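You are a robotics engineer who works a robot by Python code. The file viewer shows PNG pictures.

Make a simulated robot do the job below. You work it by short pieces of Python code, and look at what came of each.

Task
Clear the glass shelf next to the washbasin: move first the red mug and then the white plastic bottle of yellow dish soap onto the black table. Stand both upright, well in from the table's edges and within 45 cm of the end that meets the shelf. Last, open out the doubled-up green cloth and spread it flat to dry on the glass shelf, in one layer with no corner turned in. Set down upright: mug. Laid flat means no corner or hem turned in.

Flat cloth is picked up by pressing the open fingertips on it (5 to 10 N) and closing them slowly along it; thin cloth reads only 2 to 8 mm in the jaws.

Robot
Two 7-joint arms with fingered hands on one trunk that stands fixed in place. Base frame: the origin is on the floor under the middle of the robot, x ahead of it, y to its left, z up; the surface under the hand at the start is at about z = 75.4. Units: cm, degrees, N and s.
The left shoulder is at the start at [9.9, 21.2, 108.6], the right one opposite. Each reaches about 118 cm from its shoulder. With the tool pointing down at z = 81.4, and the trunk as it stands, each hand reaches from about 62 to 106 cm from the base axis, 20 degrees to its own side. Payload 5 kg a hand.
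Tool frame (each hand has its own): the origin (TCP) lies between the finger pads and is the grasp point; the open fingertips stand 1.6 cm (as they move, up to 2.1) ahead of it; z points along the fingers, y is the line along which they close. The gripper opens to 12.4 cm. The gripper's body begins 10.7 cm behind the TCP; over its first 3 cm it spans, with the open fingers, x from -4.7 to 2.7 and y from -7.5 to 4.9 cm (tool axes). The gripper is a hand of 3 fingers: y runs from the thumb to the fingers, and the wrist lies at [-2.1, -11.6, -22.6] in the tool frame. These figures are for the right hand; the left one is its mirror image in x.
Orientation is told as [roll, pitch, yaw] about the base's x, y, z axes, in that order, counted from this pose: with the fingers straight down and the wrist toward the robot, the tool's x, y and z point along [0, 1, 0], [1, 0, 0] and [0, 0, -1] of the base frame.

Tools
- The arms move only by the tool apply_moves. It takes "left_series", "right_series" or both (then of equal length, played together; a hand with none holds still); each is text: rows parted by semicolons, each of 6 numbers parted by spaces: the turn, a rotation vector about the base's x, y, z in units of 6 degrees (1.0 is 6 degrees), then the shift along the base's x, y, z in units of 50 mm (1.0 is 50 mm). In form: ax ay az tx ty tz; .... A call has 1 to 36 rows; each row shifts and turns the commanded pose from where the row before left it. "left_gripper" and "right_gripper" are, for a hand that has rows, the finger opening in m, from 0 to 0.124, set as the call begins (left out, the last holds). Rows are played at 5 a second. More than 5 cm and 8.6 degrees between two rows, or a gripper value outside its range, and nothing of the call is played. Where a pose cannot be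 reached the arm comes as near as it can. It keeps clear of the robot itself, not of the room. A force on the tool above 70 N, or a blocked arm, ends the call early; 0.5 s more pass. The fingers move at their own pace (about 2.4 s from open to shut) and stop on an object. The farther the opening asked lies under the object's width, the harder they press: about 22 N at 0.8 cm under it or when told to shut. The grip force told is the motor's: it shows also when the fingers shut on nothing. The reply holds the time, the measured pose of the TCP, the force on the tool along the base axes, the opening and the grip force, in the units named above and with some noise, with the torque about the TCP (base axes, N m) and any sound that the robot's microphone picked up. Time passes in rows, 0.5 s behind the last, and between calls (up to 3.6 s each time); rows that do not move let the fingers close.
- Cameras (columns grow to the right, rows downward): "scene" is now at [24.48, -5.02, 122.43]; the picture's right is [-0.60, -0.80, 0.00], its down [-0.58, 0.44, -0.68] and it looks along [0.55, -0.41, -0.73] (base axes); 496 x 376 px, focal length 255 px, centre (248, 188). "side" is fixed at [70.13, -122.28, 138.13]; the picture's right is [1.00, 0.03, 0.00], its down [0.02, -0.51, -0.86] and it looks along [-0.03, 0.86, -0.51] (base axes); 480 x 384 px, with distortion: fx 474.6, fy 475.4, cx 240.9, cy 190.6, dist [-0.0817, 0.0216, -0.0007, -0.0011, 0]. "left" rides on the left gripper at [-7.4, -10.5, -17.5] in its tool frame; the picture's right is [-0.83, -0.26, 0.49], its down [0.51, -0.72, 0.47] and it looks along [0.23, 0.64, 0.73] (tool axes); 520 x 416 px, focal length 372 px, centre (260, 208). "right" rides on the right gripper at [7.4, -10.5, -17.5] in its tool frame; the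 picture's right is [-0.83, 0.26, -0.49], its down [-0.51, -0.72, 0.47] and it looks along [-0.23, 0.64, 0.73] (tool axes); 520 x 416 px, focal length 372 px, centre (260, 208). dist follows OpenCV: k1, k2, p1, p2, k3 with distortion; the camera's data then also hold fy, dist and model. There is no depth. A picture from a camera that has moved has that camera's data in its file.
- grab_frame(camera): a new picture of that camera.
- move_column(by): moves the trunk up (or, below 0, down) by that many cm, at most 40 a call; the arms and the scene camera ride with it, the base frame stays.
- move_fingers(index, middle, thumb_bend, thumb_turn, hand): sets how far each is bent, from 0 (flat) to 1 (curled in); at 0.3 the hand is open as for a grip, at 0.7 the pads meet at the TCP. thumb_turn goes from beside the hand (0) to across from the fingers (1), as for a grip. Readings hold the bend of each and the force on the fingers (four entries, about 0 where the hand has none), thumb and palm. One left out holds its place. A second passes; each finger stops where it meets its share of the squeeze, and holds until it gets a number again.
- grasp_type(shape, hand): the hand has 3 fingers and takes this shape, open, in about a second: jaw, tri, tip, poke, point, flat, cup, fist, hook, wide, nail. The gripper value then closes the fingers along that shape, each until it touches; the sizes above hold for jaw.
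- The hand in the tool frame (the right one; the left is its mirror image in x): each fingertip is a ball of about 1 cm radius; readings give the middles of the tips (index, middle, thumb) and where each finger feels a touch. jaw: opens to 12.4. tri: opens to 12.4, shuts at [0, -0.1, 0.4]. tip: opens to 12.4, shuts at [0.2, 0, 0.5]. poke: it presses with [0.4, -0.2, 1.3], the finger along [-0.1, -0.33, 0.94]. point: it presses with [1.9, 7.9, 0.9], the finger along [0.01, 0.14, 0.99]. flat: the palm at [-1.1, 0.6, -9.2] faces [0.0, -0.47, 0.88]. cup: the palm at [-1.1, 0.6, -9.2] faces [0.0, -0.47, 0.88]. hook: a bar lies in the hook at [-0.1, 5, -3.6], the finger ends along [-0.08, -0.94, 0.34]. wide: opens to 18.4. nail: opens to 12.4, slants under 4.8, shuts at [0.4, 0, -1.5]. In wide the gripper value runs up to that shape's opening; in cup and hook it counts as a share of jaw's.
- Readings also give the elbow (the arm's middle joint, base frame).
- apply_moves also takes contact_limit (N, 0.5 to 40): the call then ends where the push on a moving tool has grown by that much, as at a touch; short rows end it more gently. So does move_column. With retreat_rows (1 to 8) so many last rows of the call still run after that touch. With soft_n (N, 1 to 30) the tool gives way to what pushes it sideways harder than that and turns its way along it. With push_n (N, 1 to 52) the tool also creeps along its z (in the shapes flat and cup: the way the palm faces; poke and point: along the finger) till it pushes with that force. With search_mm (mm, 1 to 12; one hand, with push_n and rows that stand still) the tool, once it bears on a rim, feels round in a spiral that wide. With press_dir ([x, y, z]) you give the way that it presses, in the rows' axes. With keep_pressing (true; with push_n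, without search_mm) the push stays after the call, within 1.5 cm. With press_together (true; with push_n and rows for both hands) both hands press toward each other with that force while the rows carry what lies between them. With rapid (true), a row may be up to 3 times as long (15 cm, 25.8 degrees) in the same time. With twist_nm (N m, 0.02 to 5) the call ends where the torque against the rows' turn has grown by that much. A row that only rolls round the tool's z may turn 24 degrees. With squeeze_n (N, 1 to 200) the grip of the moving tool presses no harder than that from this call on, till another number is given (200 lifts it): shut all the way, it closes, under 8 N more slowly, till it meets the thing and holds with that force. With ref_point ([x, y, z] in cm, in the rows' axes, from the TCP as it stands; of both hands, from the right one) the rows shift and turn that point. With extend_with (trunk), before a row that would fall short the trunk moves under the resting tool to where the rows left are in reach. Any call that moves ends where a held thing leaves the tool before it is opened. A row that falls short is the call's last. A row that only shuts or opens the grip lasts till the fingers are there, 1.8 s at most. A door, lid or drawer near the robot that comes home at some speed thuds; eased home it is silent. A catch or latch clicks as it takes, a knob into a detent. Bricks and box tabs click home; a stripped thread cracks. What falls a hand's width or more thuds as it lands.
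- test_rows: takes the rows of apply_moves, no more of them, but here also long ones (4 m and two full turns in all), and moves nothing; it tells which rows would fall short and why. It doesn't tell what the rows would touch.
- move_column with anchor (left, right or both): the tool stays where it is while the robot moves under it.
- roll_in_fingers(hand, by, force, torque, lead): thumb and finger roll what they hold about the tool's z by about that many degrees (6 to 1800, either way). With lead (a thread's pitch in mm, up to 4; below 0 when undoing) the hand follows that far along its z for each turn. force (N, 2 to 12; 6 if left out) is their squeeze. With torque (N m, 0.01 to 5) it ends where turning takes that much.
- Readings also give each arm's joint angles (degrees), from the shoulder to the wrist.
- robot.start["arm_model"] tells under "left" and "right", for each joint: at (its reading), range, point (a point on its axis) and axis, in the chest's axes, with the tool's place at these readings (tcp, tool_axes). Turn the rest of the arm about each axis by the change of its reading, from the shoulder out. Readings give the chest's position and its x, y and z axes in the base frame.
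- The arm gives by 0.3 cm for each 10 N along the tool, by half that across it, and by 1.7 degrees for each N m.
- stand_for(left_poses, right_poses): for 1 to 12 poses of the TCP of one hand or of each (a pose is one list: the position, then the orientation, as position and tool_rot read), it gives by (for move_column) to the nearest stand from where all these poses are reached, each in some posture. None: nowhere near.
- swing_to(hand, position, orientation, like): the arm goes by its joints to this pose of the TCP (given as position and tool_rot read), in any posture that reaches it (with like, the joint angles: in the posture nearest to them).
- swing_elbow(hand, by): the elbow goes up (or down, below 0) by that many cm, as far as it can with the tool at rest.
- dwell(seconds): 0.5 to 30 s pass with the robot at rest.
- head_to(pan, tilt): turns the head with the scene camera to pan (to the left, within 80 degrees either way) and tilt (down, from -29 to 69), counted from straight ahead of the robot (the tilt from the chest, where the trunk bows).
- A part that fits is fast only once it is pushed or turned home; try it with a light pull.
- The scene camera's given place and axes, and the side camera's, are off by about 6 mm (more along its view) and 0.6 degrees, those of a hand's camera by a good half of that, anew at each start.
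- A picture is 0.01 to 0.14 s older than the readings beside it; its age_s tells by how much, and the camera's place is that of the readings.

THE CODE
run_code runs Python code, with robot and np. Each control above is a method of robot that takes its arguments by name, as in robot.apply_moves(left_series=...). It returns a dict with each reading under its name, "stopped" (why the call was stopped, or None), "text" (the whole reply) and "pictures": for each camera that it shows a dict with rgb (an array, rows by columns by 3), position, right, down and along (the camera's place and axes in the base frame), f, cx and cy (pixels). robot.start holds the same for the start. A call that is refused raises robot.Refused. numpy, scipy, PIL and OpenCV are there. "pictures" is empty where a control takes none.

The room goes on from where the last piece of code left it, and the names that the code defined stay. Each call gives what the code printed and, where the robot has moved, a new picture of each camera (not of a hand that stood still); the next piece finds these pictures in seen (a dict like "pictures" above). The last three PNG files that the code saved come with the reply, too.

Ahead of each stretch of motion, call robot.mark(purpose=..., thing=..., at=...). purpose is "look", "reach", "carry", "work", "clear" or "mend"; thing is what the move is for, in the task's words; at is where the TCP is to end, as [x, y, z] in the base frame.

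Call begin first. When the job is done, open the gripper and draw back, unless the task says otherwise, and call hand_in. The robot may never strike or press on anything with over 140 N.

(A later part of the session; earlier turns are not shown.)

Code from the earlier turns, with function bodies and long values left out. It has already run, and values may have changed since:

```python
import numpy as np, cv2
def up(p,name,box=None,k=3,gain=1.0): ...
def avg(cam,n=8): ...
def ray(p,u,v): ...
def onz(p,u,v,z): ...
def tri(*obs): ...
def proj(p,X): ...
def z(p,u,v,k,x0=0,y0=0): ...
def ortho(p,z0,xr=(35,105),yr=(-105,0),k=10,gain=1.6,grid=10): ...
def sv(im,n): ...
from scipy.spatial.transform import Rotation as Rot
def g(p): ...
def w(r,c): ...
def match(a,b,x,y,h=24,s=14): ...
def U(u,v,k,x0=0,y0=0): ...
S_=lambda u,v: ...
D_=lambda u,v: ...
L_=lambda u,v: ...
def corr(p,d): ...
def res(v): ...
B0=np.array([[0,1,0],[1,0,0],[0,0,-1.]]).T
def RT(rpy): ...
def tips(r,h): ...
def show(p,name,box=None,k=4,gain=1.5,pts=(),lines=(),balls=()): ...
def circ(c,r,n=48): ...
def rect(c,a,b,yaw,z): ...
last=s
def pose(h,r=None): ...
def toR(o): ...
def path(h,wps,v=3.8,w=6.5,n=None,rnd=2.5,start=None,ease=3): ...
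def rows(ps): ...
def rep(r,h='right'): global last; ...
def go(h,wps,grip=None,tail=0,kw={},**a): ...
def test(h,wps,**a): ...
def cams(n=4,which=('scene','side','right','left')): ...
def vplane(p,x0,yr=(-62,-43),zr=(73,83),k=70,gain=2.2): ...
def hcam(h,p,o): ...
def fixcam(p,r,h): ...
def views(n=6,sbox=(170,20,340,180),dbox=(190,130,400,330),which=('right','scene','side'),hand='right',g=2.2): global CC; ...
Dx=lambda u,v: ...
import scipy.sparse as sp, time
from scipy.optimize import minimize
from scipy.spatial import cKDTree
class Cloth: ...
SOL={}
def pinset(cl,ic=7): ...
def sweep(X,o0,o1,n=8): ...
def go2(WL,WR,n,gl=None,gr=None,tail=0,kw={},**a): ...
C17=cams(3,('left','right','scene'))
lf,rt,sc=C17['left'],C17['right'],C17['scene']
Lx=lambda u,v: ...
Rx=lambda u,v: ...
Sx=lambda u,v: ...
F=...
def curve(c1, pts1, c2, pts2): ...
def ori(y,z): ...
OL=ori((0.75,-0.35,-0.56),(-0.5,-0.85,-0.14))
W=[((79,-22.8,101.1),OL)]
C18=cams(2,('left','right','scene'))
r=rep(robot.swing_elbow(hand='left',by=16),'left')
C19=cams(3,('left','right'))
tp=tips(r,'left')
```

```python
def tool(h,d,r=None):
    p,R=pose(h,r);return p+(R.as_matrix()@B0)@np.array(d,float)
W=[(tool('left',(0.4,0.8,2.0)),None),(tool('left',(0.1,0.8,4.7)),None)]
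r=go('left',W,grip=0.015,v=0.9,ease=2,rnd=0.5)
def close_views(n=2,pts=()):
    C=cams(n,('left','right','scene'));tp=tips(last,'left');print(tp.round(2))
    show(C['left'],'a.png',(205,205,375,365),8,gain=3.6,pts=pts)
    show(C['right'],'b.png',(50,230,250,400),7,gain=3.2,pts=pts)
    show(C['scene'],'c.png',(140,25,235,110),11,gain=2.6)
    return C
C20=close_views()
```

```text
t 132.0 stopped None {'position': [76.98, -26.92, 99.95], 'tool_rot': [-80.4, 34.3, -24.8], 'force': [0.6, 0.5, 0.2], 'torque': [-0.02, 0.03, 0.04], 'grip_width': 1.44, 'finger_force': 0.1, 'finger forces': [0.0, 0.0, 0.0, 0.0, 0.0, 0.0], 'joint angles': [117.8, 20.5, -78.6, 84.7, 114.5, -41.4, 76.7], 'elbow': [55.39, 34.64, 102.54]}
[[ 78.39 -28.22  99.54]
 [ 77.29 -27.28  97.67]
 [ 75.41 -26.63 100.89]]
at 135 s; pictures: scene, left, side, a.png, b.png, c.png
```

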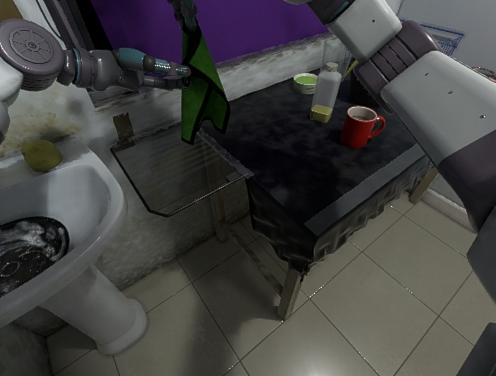

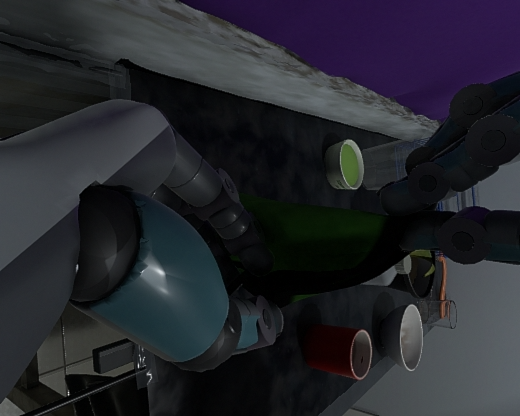

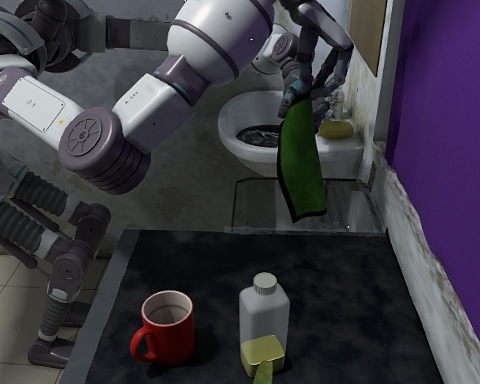

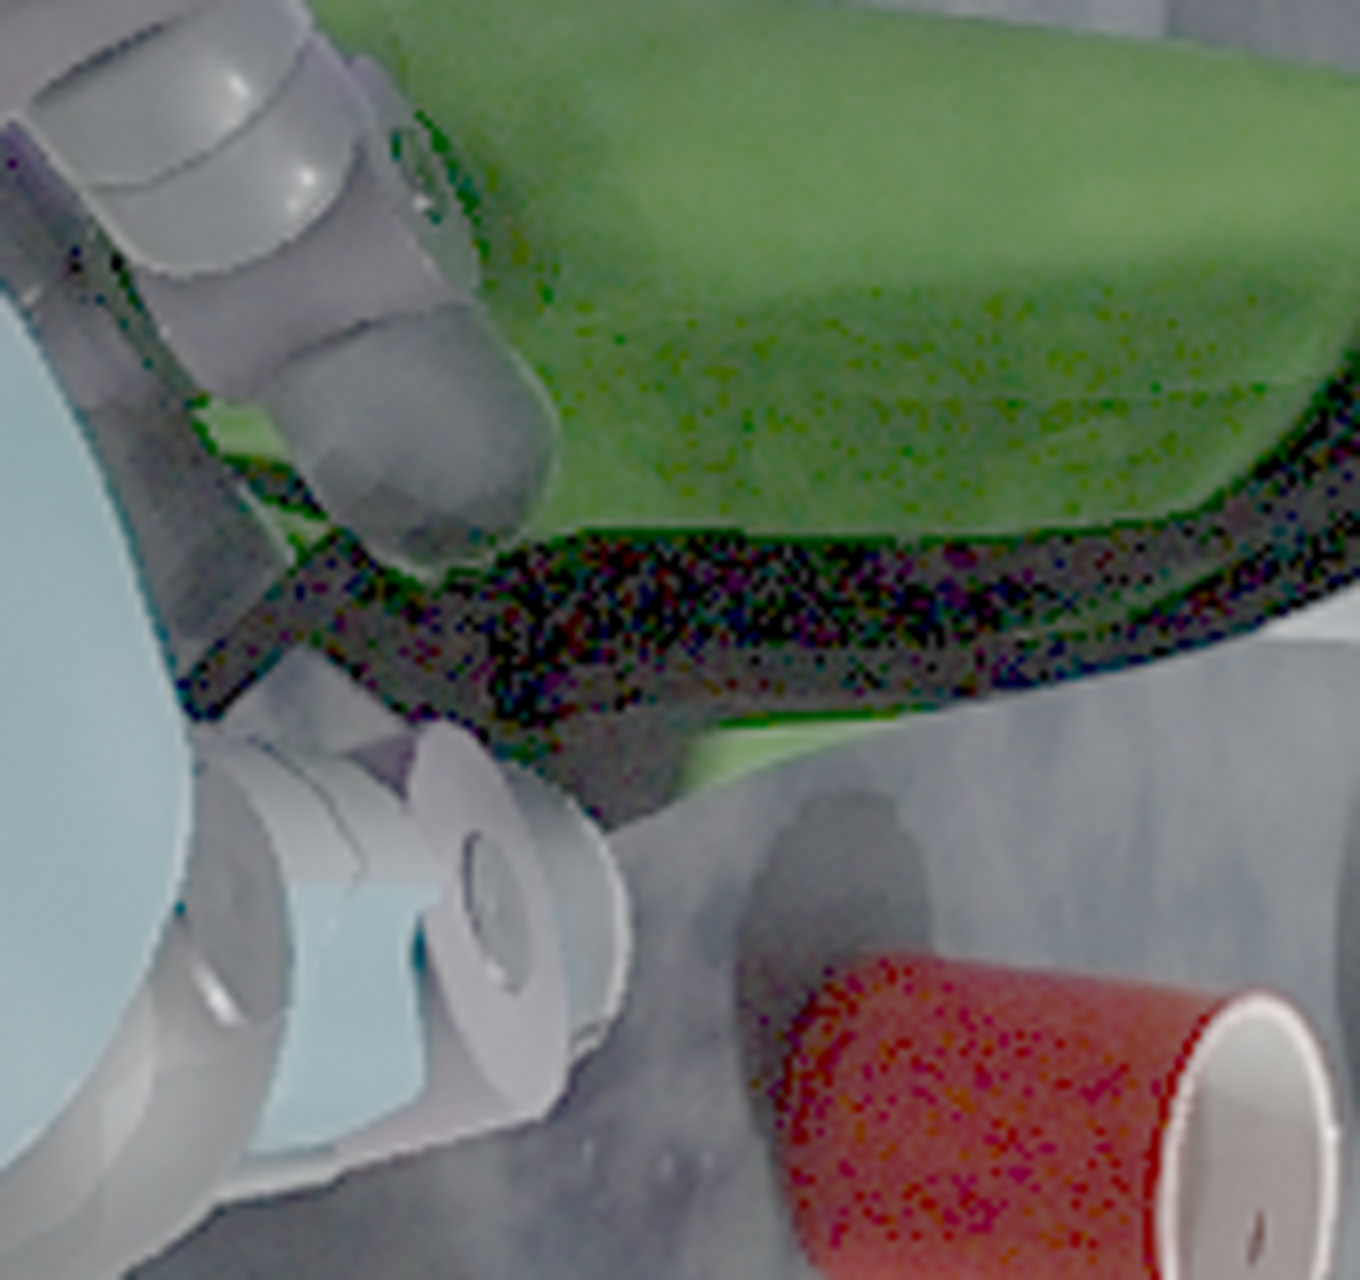

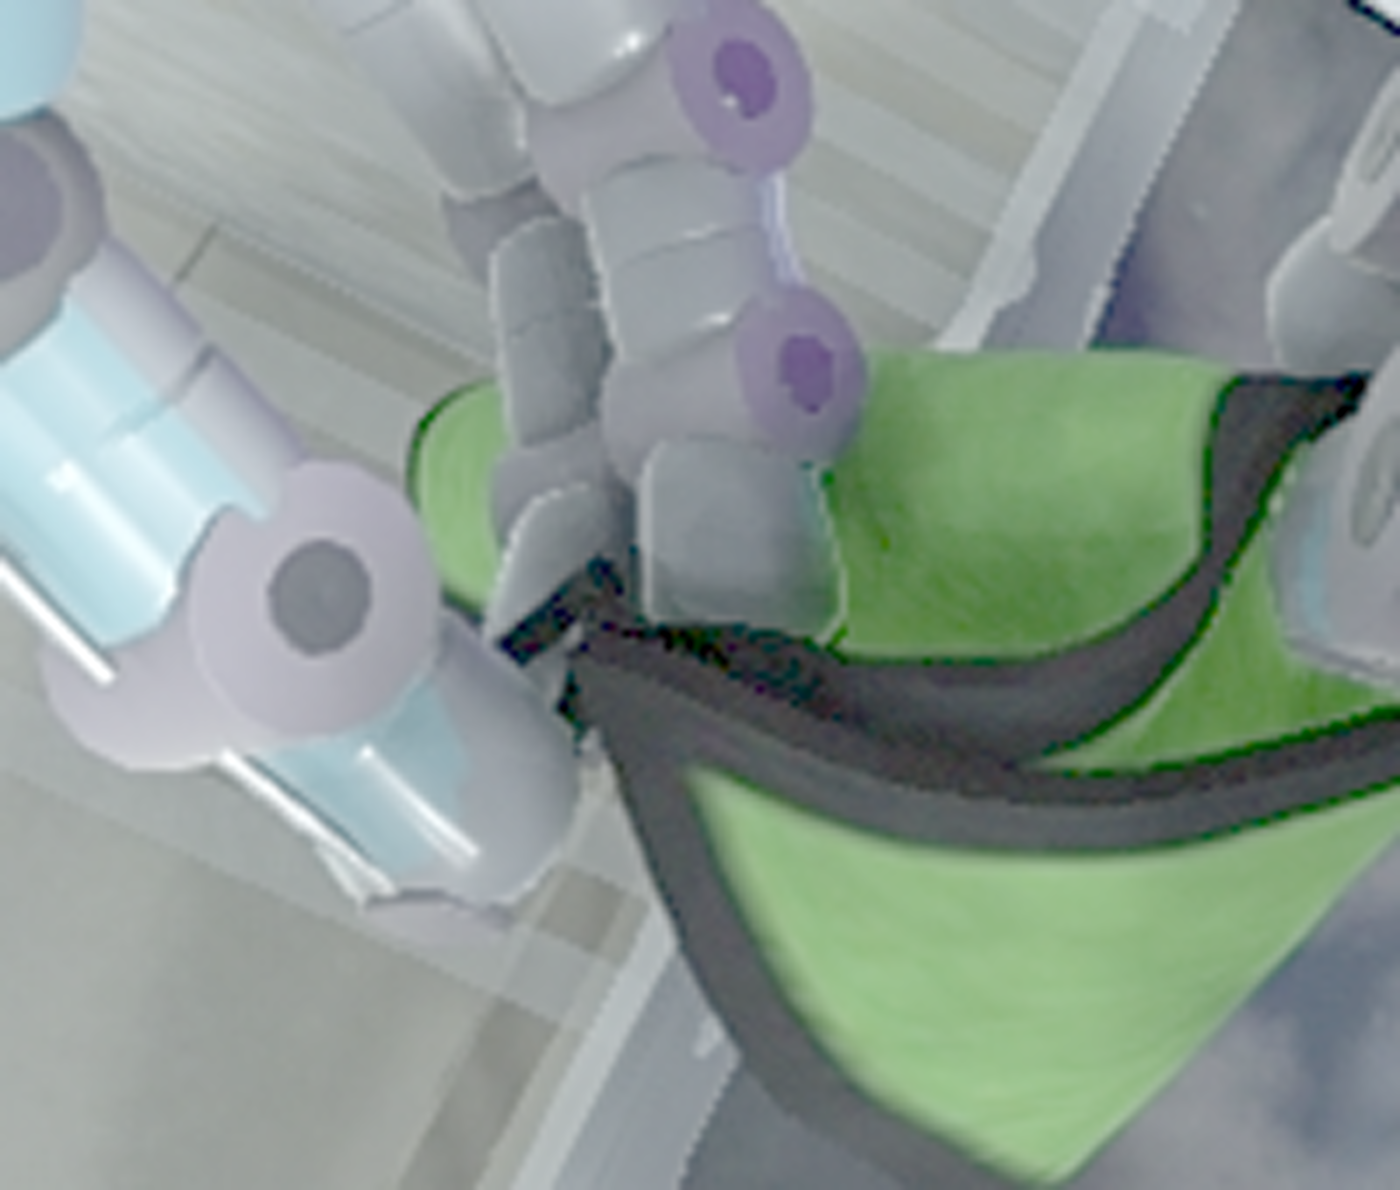

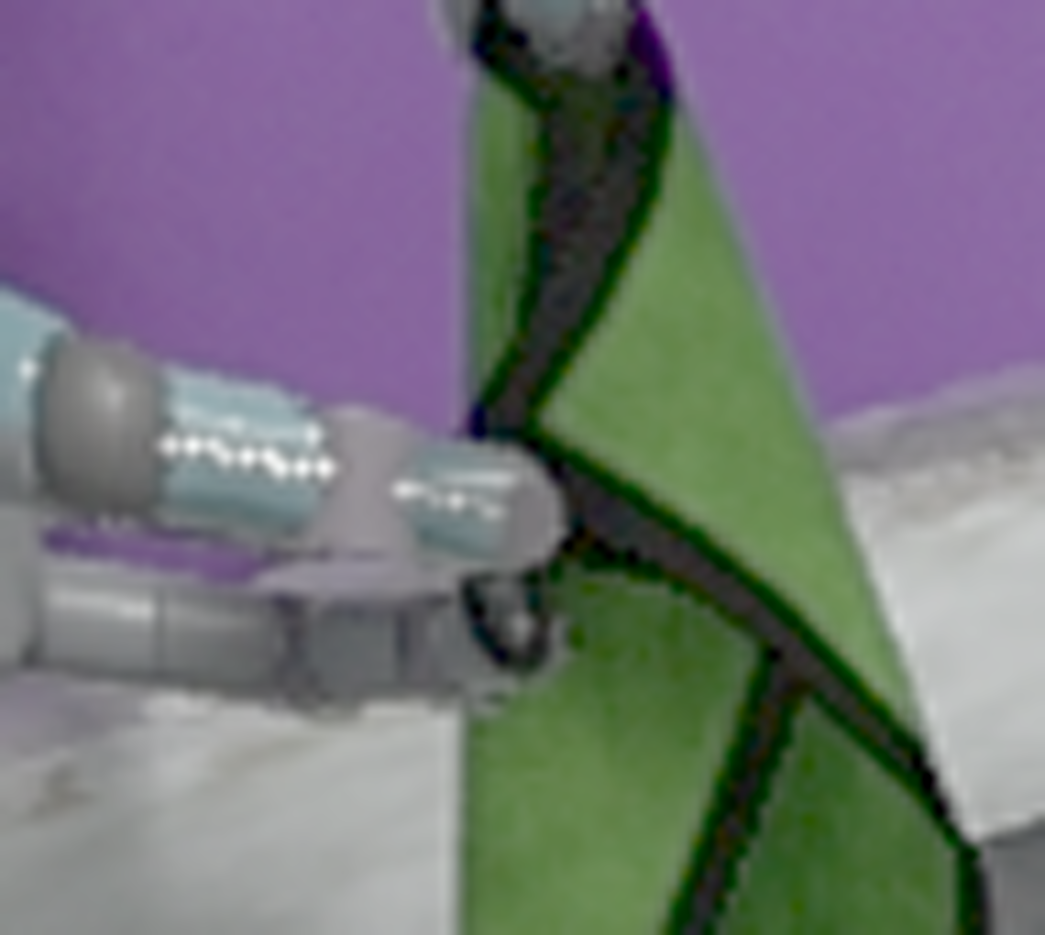

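```python
C20=cams(5,('left','right'))
show(C20['left'],'a.png',(222,250,322,325),15,gain=4.2)
show(C20['right'],'b.png',(110,295,200,365),15,gain=3.6)
lf,rt=C20['left'],C20['right']
def intool(h,X):
    p,R=pose(h);return ((np.array(X)-p)@(R.as_matrix()@B0)).round(2)
Lx=lambda u,v:(lf,*U(u,v,8,205,205));Rx=lambda u,v:(rt,*U(u,v,7,50,230))
for k_,o in {'loop a':(Lx(345,545),Rx(605,570)),'B green':(Lx(685,742),Rx(688,762))}.items():
    X,e=tri(*o);print(k_,X,e,intool('left',X))
print(last['left_fingertips'])
```

```text
loop a [ 77.87 -26.83  99.84] [0.01, 0.01] [-0.26  0.7  -0.51]
B green [ 76.37 -28.12 101.77] [0.07, 0.07] [-1.68 -1.07  1.08]
[[-0.78, 1.74, 0.46], [1.58, 1.64, 0.47], [0.03, -1.81, 0.41]]
at 144 s; pictures: a.png, b.png
```

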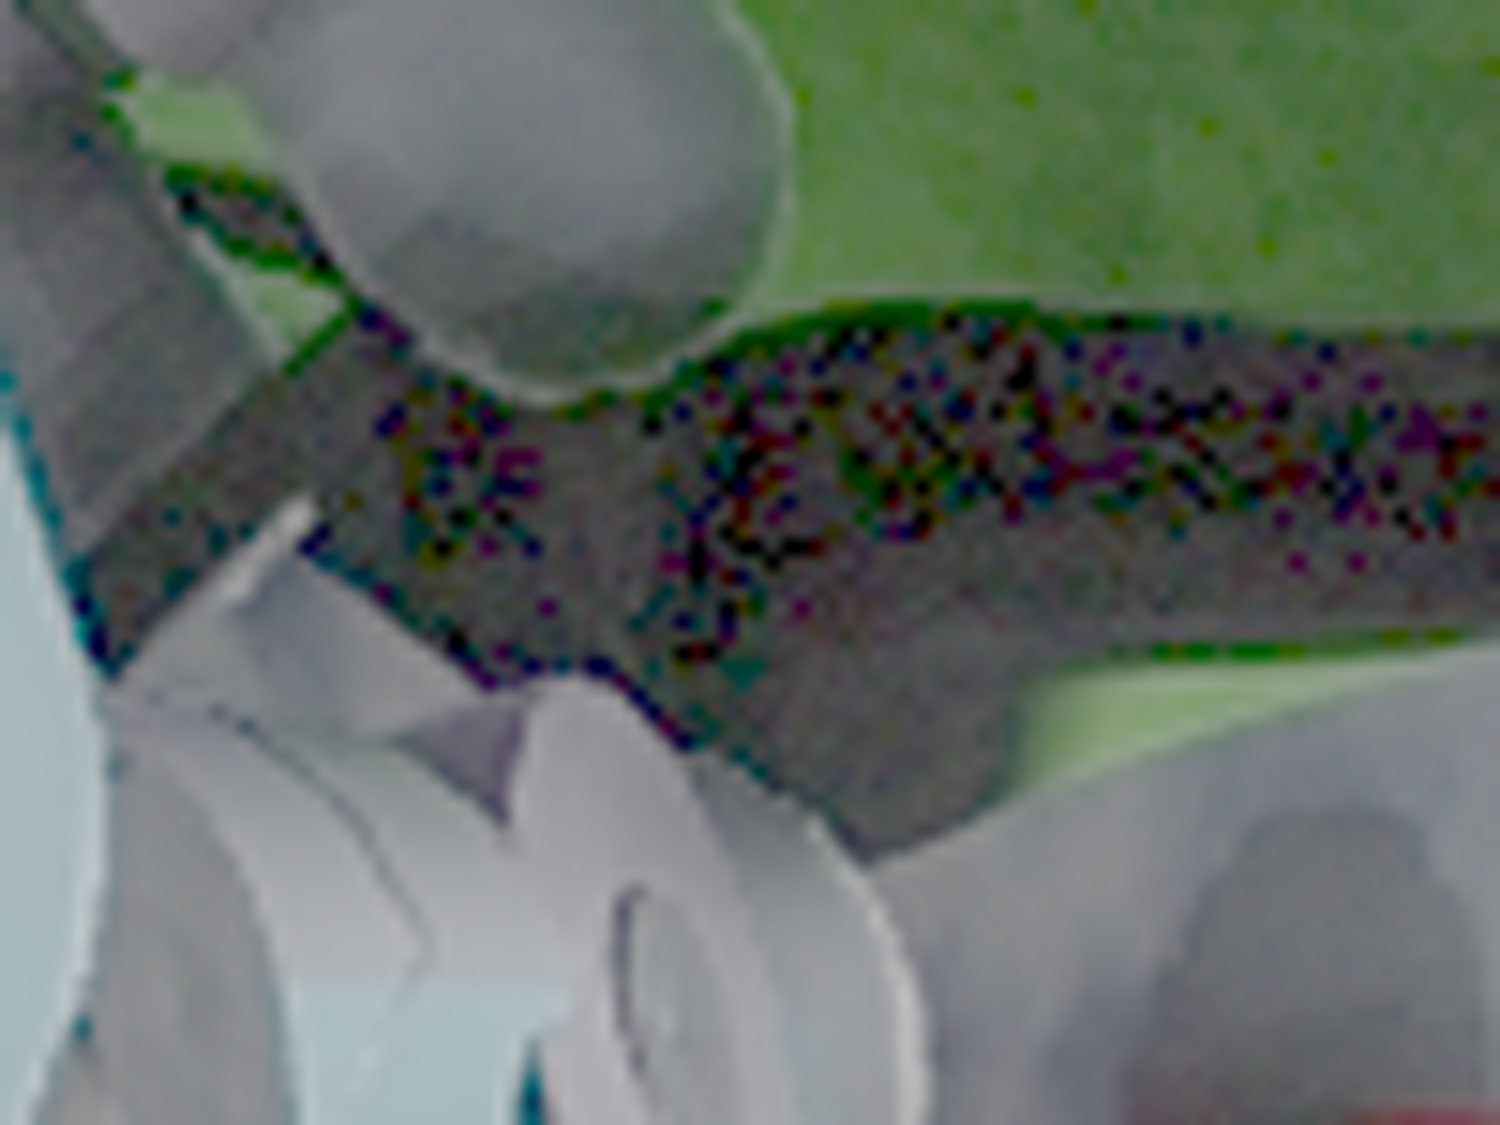

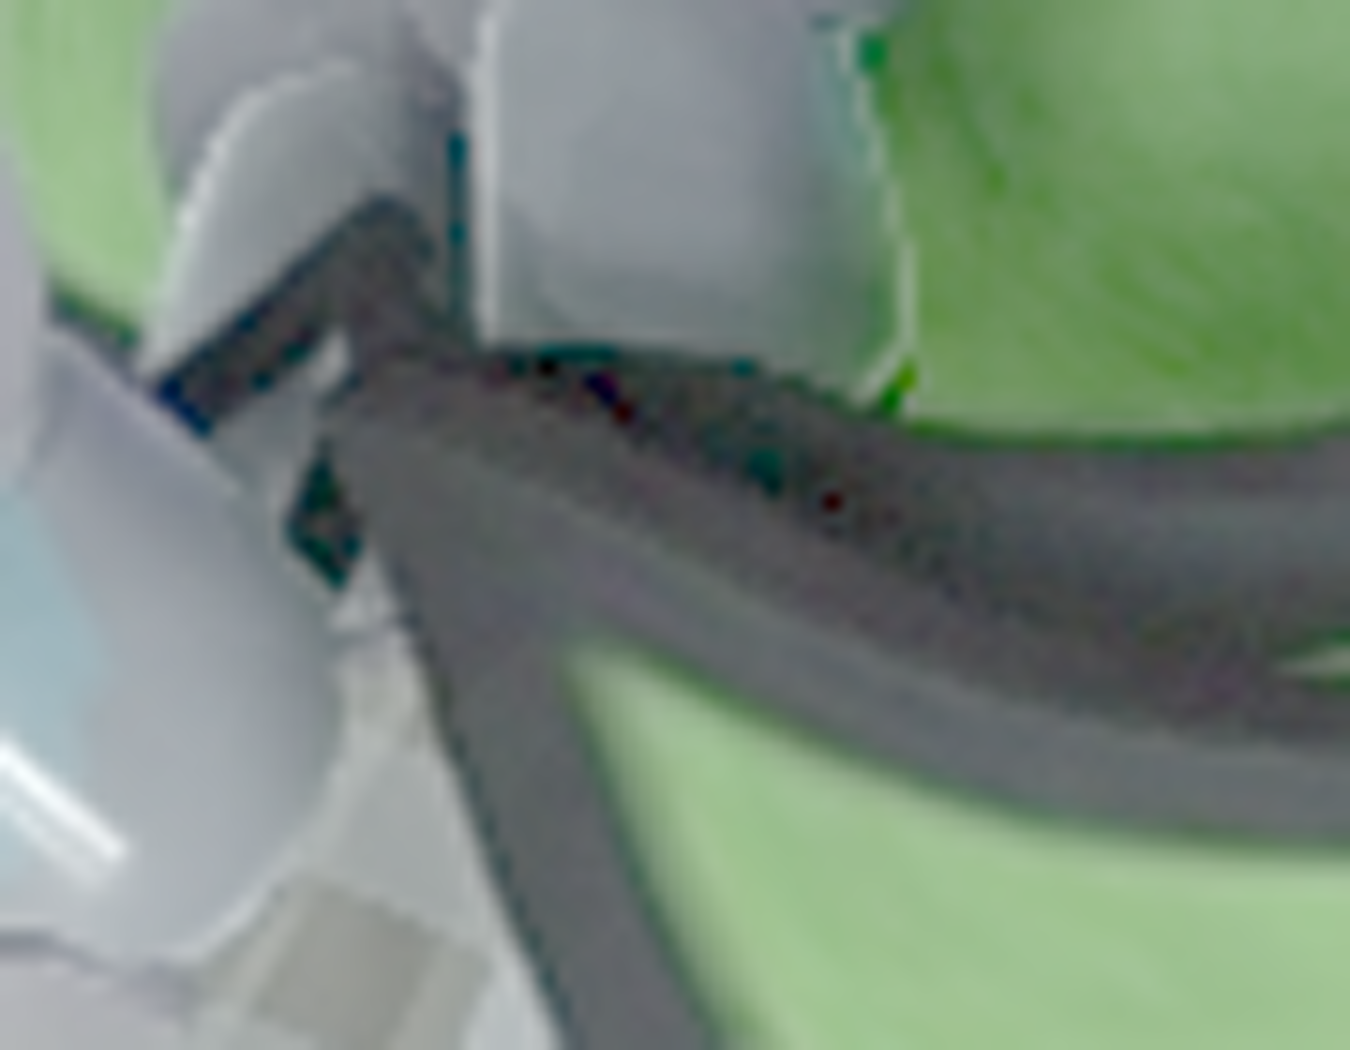

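```python
def solvef(s,X,pins,tg,mu=0.8,floor=0,it=80,damp=0.1,balls=(),muf=0.6):
    P=np.zeros(s.N);P[pins]=3000;T=np.zeros((s.N,3));T[pins]=tg;X0=X.copy();RC=1.0
    key=(tuple(pins),damp)
    if not hasattr(s,'cache'): s.cache={}
    if key not in s.cache: s.cache[key]=np.linalg.inv(np.linalg.cholesky((0.15*s.Lap+s.Q+sp.diags(P+0.3+damp)).toarray())).T
    Li=s.cache[key]
    def pairs(Y):
        pr=cKDTree(Y).query_pairs(RC,output_type='ndarray');return pr[np.linalg.norm(s.suv[pr[:,0]]-s.suv[pr[:,1]],axis=1)>2.5]
    Y0=s.S@X0;p0=pairs(Y0);w0=Y0[p0[:,0]]-Y0[p0[:,1]];r0=np.linalg.norm(w0,axis=1);N0=mu*60*(RC-r0);n0=w0/r0[:,None]
    NF=muf*100*np.maximum(floor-X0[:,2],0)
    def f(y):
        X=X0+Li@y.reshape(-1,3);d=s.D@X;l=np.linalg.norm(d,axis=1);e=.5*np.sum(s.k*(l-s.l0)**2);g=s.D.T@(d*(s.k*(1-s.l0/l))[:,None])
        q=s.Q@X;e+=.5*np.sum(X*q);g+=q;e+=s.m@X[:,2];g[:,2]+=s.m
        dd=(X-T)*P[:,None];e+=.5*np.sum(dd*(X-T));g+=dd
        e+=.5*damp*np.sum((X-X0)**2);g+=damp*(X-X0)
        pen=np.minimum(X[:,2]-floor,0);e+=50*np.sum(pen**2);g[:,2]+=100*pen
        u=(X-X0)[:,:2];a=np.sqrt((u*u).sum(1)+0.02**2);e+=NF@a;g[:,:2]+=(NF/a)[:,None]*u
        Y=s.S@X;pr=pairs(Y);G=np.zeros_like(Y)
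        if len(pr):
            w=Y[pr[:,0]]-Y[pr[:,1]];r=np.linalg.norm(w,axis=1);e+=30*np.sum((RC-r)**2);F=-60*((RC-r)/r)[:,None]*w
            np.add.at(G,pr[:,0],F);np.add.at(G,pr[:,1],-F)
        if len(p0):
            u=Y[p0[:,0]]-Y[p0[:,1]]-w0;u-=n0*(u*n0).sum(1)[:,None];a=np.sqrt((u*u).sum(1)+0.01**2);e+=N0@a;F=(N0/a)[:,None]*u
            np.add.at(G,p0[:,0],F);np.add.at(G,p0[:,1],-F)
        return e,(Li.T@(g+s.S.T@G)).ravel()
    r=minimize(f,np.zeros(3*s.N),jac=True,method='L-BFGS-B',options=dict(maxiter=it,ftol=1e-13))
    return X0+Li@r.x.reshape(-1,3)
def sweepf(cl,X,pins,loc,p,o0,o1,n=14,**k):
    from scipy.spatial.transform import Slerp
    sl=Slerp([0,1],Rot.concatenate([toR(o0),toR(o1)]))
    for t in list(np.linspace(0,1,n+1)[1:])+[1,1]:
        X=solvef(cl,X,pins,p+loc@(sl(t).as_matrix()@B0).T,**k)
    return X
t0=time.time();rowsim=[];p=np.array([81,-31.5,108.]);ST={}
for c in (1.25,1.5):
    cl=Cloth(c=c);pins,loc=pinset(cl,8);X=SOL[1.6][1]+[-1,0.5,-1]
    X=sweepf(cl,X,pins,loc,p,(0,-45,0),(0,-45,0),6,mu=0)
    X=sweepf(cl,X,pins,loc,p,(0,-45,0),(0,10,0));print(c,'+10',cl.corners(X));ST[c]=(cl,pins,loc,X)
    vw=np.array([30,-10,115.]);im=[cl.draw(X,vw,(280,420),f=950)]
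    for o in [(0,35,0),(40,0,0),(65,-10,0),(50,-40,0),(0,-75,0)]:
        Y=sweepf(cl,X.copy(),pins,loc,p,(0,10,0),o);print('  ',o,cl.corners(Y));im.append(cl.draw(Y,vw,(280,420),f=950))
    rowsim.append(np.hstack(im))
sv(np.vstack(rowsim),'a.png');print(time.time()-t0)
```

```text
1.25 +10 {'A': array([ 82.2, -25.6, 101.2]), 'B': array([ 77.7, -25.6, 103.1]), 'C': array([ 77.1, -31.5,  79.3]), 'D': array([ 77.8, -34.7,  79.2])}
   (0, 35, 0) {'A': array([ 82.3, -35.5, 101. ]), 'B': array([ 83.4, -26.6, 103.2]), 'C': array([ 78.6, -26.4,  79.5]), 'D': array([ 77.5, -33.3,  79.6])}
   (40, 0, 0) {'A': array([ 74.2, -29.7, 102.1]), 'B': array([ 73.8, -31.6, 100.5]), 'C': array([ 80.7, -31.1,  79.8]), 'D': array([ 82.6, -31.9,  78.6])}
   (65, -10, 0) {'A': array([ 73.6, -30.9, 101.7]), 'B': array([ 74.7, -32.9,  98.9]), 'C': array([ 81.8, -30.1,  80.2]), 'D': array([ 83.2, -29.5,  79. ])}
   (50, -40, 0) {'A': array([ 75. , -28.7, 100.2]), 'B': array([ 75.1, -31.6,  99.1]), 'C': array([ 82.1, -31.2,  79.7]), 'D': array([ 83.8, -30.8,  78.6])}
   (0, -75, 0) {'A': array([ 80.6, -22.9, 100.8]), 'B': array([ 78.9, -25.4, 101.2]), 'C': array([ 80.7, -31.8,  79.1]), 'D': array([ 81.1, -34.6,  79.1])}
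1.5 +10 {'A': array([ 82.5, -24.7, 101.4]), 'B': array([ 77.2, -25.4, 103.2]), 'C': array([ 76.7, -29.9,  79.3]), 'D': array([ 77.9, -34.8,  79.2])}
   (0, 35, 0) {'A': array([ 84.3, -34.7, 101.1]), 'B': array([ 82.4, -25.5, 103.3]), 'C': array([ 78. , -25.5,  79.7]), 'D': array([ 77.1, -34. ,  79.6])}
   (40, 0, 0) {'A': array([ 73.4, -31.7, 102.4]), 'B': array([ 73.3, -33.3, 100.7]), 'C': array([ 79.8, -30.9,  79.7]), 'D': array([ 82.7, -31.7,  78.6])}
   (65, -10, 0) {'A': array([ 73.5, -32.1, 101.7]), 'B': array([ 74.6, -33.8,  99.1]), 'C': array([ 81.2, -30.5,  80.2]), 'D': array([ 83.2, -29.2,  79. ])}
   (50, -40, 0) {'A': array([ 74.4, -29.4, 100.4]), 'B': array([ 74.9, -32.7,  99.1]), 'C': array([ 81.3, -31.6,  79.7]), 'D': array([ 83.9, -30.5,  78.6])}
   (0, -75, 0) {'A': array([ 79. , -21.8, 102. ]), 'B': array([ 79. , -25.6, 100.8]), 'C': array([ 79.2, -31.9,  79.2]), 'D': array([ 82.4, -34.9,  79.1])}
52.33204746246338
at 144 s; pictures: a.png
```

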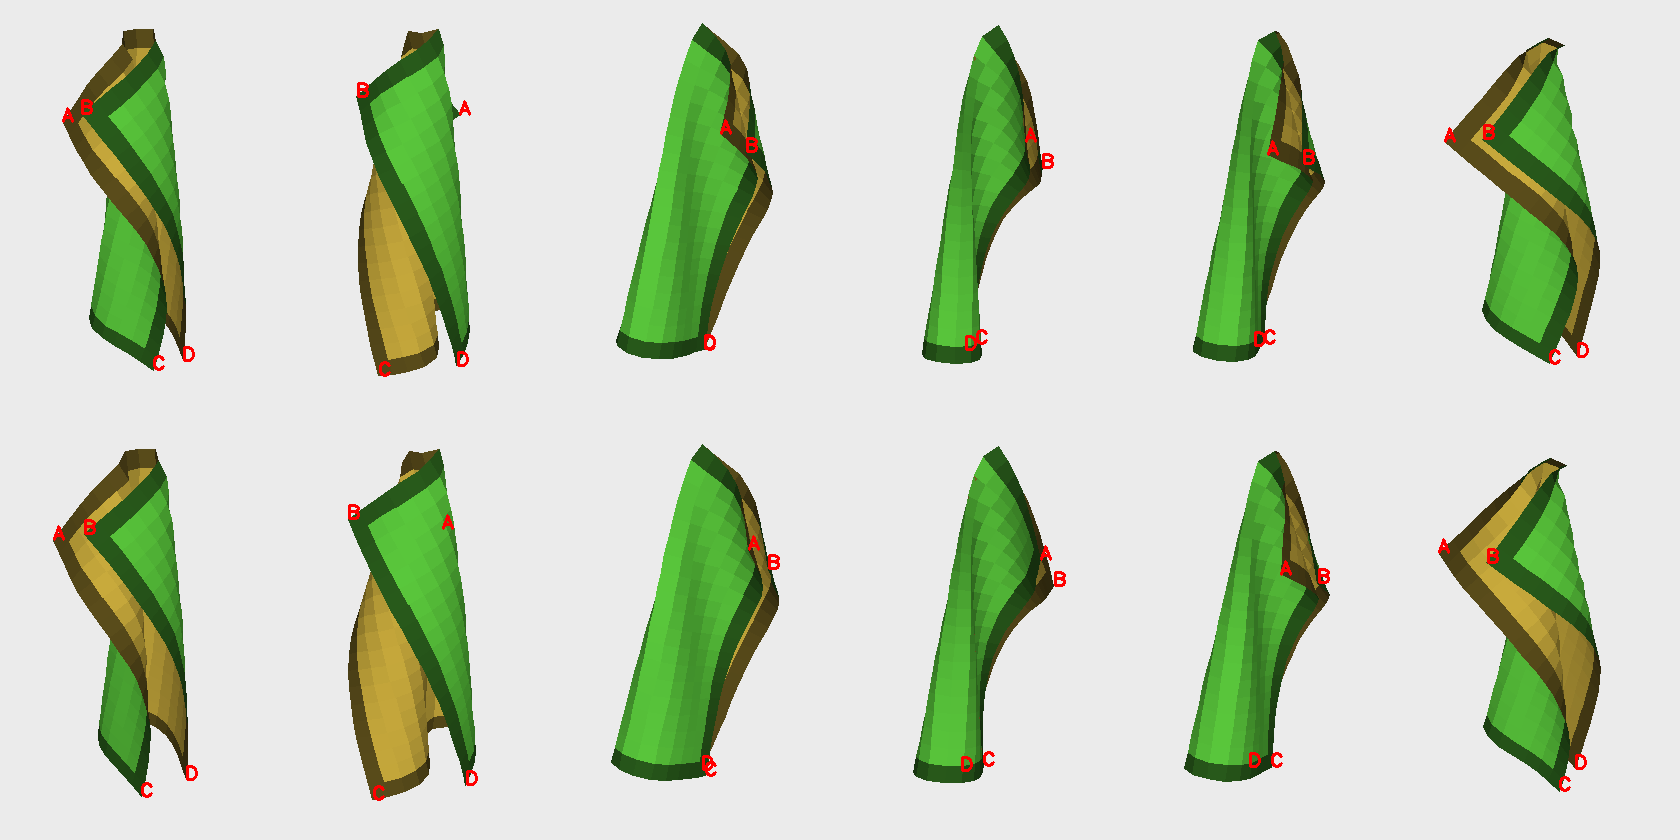

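```python
WL=[(tool('left',(0.5,-0.3,-5.0)),None)];print(WL)
for WR in ([((80,-31.5,108),(0,35,0))],[((79,-31.5,107),(0,42,0))]):
    print(robot.test_rows(left_series=rows(path('left',WL,n=10)),right_series=rows(path('right',WR,n=10)))['text'])
print(last['right_joint angles'],last['right_elbow'],last['chest position'])
```

```text
[(array([ 79.03225393, -22.34559441, 100.40062988]), None)]
every row is in reach
left fingertips at the last pose, as now bent (base frame): [[80.5, -23.7, 99.9], [79.5, -22.7, 98.0], [77.6, -22.1, 101.2]]
right fingertips at the last pose, as now bent (base frame): [[80.2, -30.8, 107.2], [80.1, -33.2, 107.5], [78.9, -31.7, 108.2]]
every row is in reach
left fingertips at the last pose, as now bent (base frame): [[80.5, -23.7, 99.9], [79.5, -22.7, 98.0], [77.6, -22.1, 101.2]]
right fingertips at the last pose, as now bent (base frame): [[79.1, -30.8, 106.2], [79.0, -33.2, 106.5], [77.9, -31.7, 107.4]]
[114.7, 44.9, -41.5, 92.4, 63.3, -108.3, 31.4] [45.46, -53.17, 104.14] [8.33, -0.11, 109.69]
at 148 s; pictures: scene, side
```

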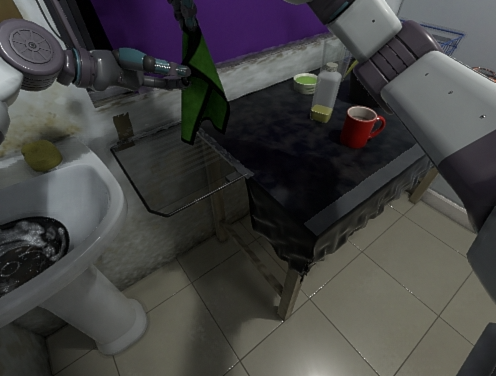

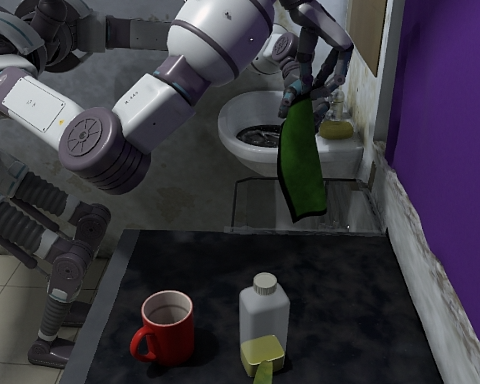

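```python
robot.mark(purpose='mend',thing='green cloth',at=[79.3,-21.4,100.5])
pl=path('left',[(tool('left',(0.5,-0.3,-6.0)),None)],n=5,ease=1.5);pl+= [pl[-1]]*11
pr=path('right',[((79.5,-31.8,107.5),(0,38,0))],n=11,ease=2);pr=[pr[0]]*2+pr+[pr[-1]]*3
r=robot.apply_moves(left_series=rows(pl),right_series=rows(pr));rep(r,'left');rep(r,'right')
C21=views(1,sbox=(100,0,290,190),dbox=(210,30,400,250),which=('left','right','scene','side'),g=2.6)
```

```text
t 150.8 stopped None {'position': [79.8, -21.51, 100.51], 'tool_rot': [-80.4, 34.3, -24.8], 'force': [-1.0, 0.1, -0.3], 'torque': [0.0, -0.05, 0.0], 'grip_width': 1.44, 'finger_force': 0.1, 'finger forces': [0.1, 0.1, 0.1, 0.0, 0.1, 0.0], 'joint angles': [117.2, 23.9, -76.4, 82.5, 118.7, -45.6, 70.8], 'elbow': [54.52, 37.32, 102.51]}
t 150.8 stopped None {'position': [79.59, -31.9, 107.55], 'tool_rot': [0.3, 38.0, 0.3], 'force': [-0.1, -0.5, -0.9], 'torque': [0.03, -0.04, 0.03], 'grip_width': 0.03, 'finger_force': 11.6, 'finger forces': [0.0, 0.0, 0.0, 0.0, 0.0, 0.1], 'joint angles': [134.0, 42.1, -72.1, 70.7, 88.7, -114.4, 29.5], 'elbow': [47.04, -50.72, 114.76]}
at 153 s; pictures: scene, right, left, side, b.png, a.png
```

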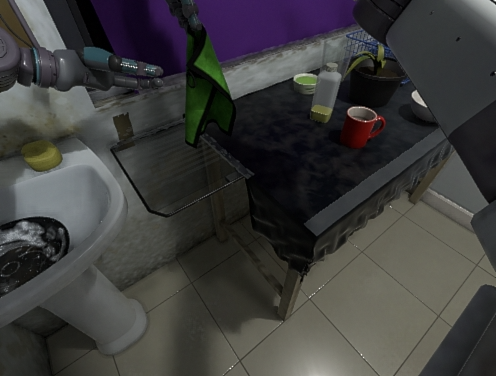

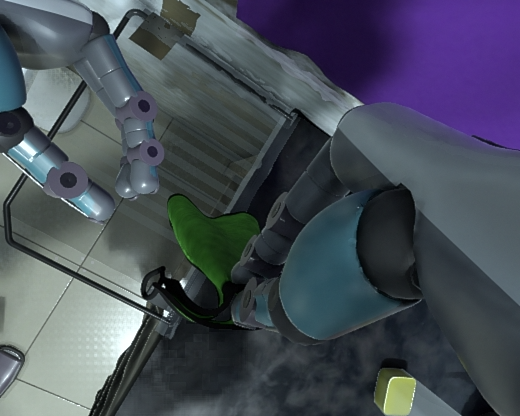

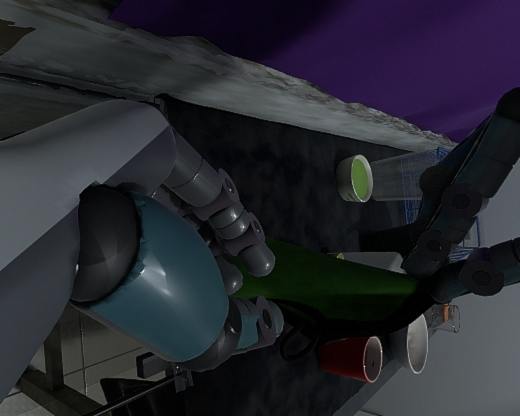

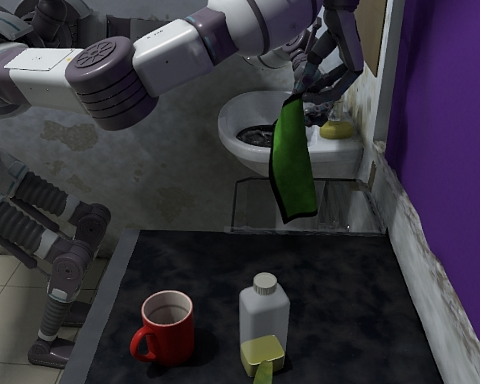

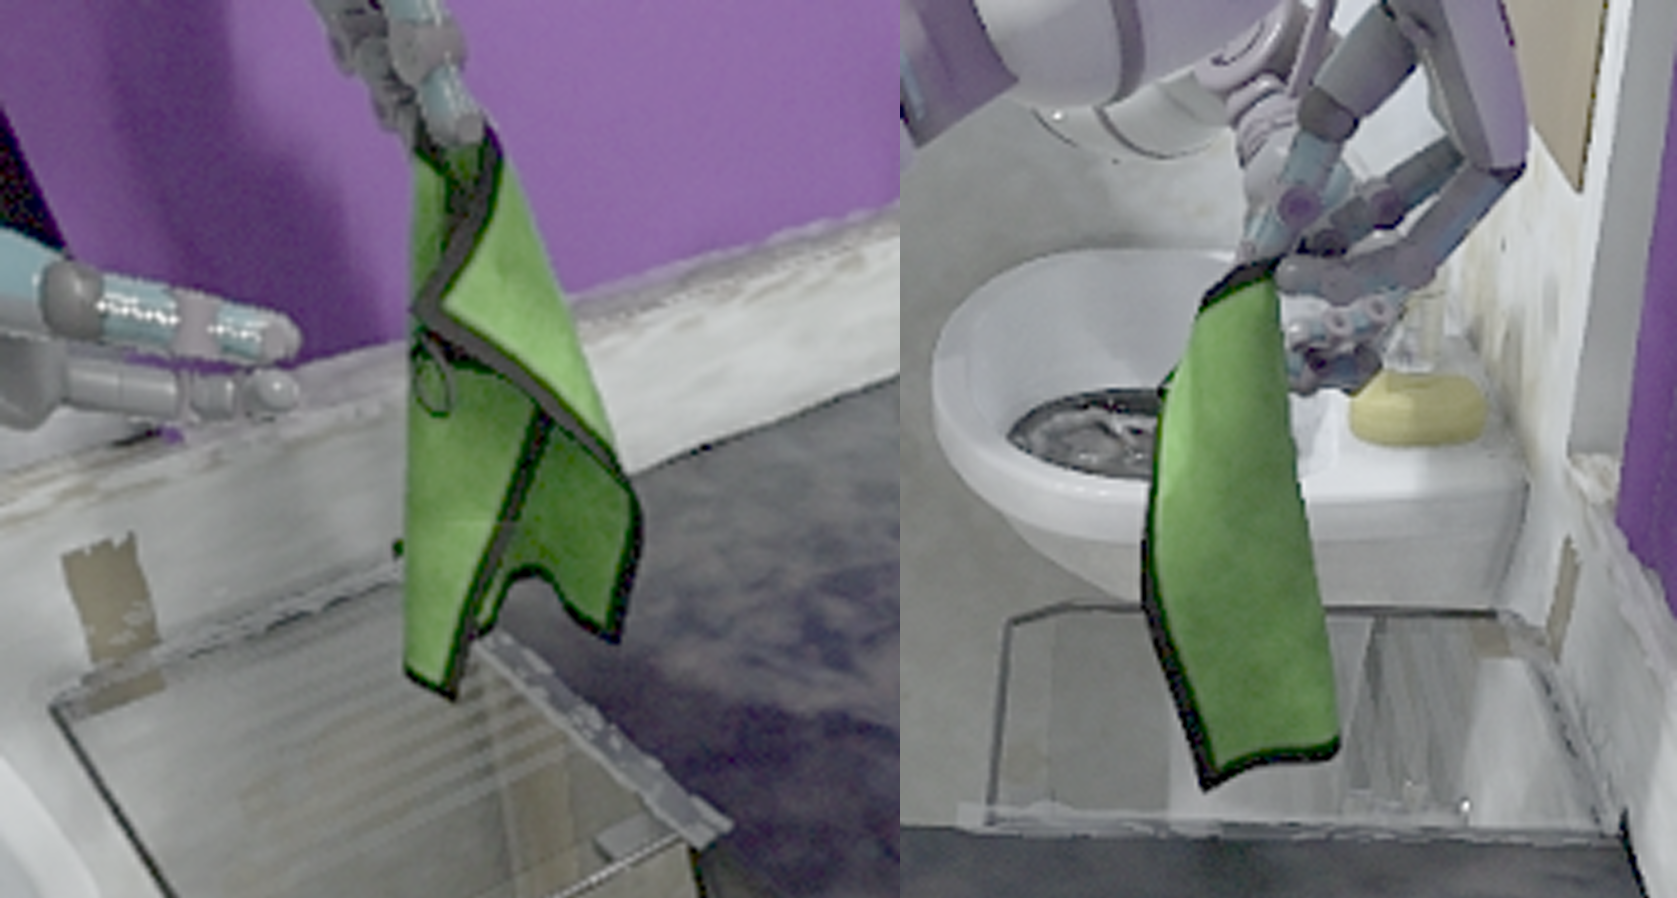

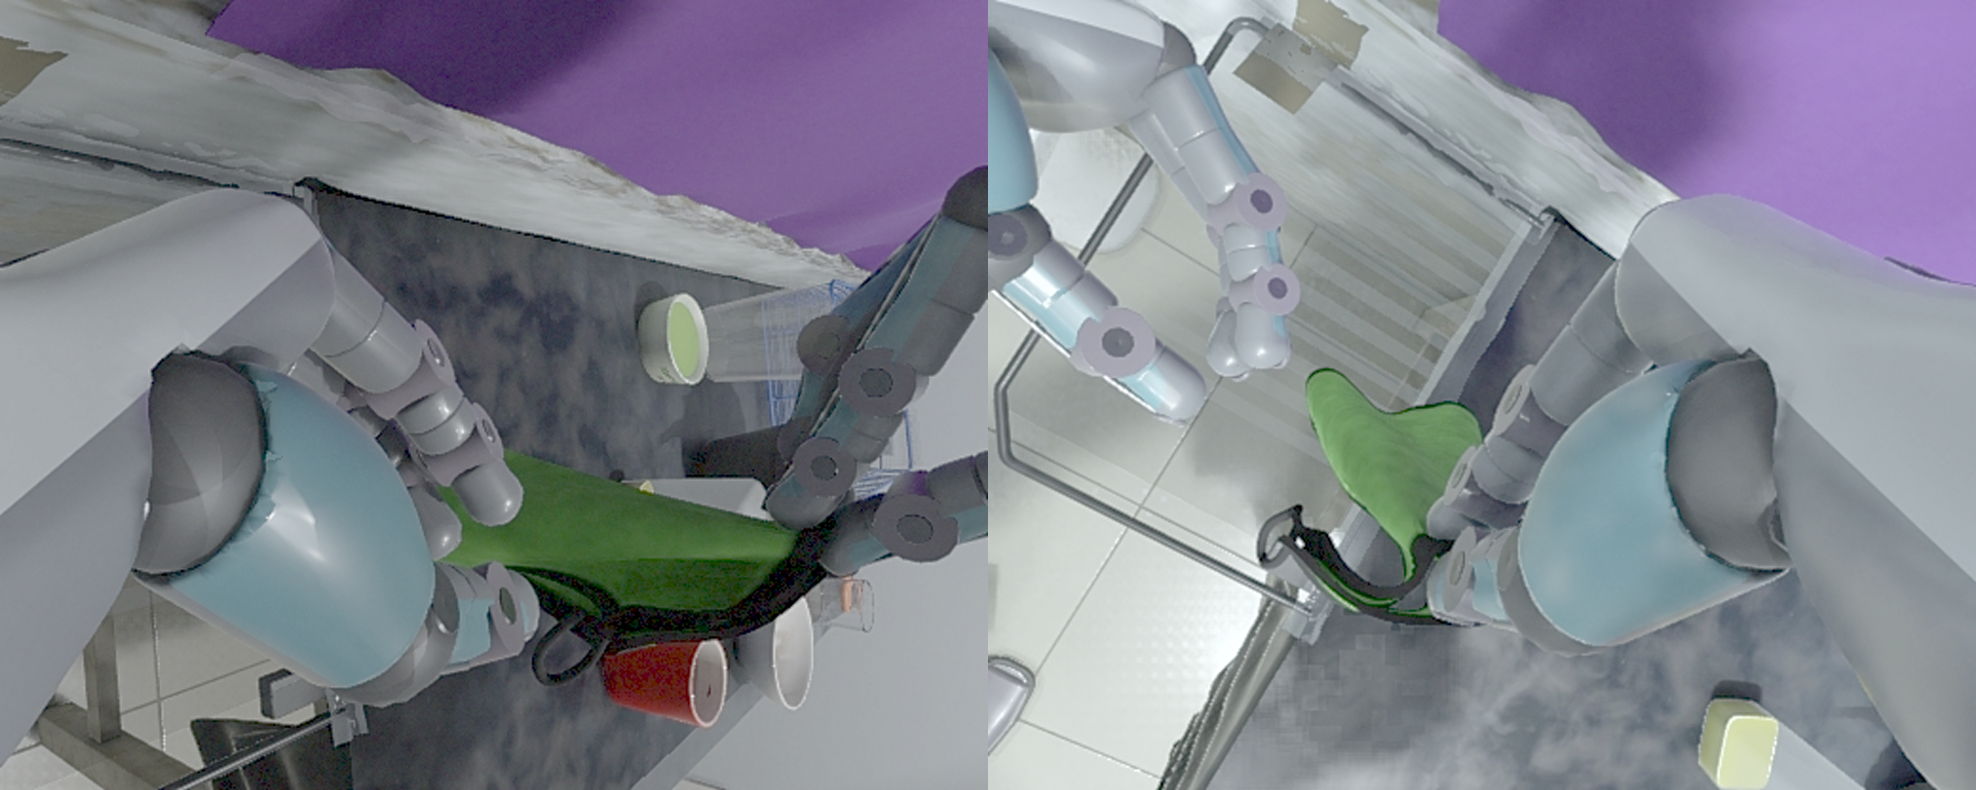

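```python
C21=cams(4,('left','right','scene'))
show(C21['left'],'a.png',(265,255,445,375),8,gain=3.8)
show(C21['right'],'b.png',(130,250,260,340),11,gain=3.6)
show(C21['scene'],'c.png',(175,25,240,110),13,gain=2.8)
```

```text
at 163 s; pictures: a.png, b.png, c.png
```

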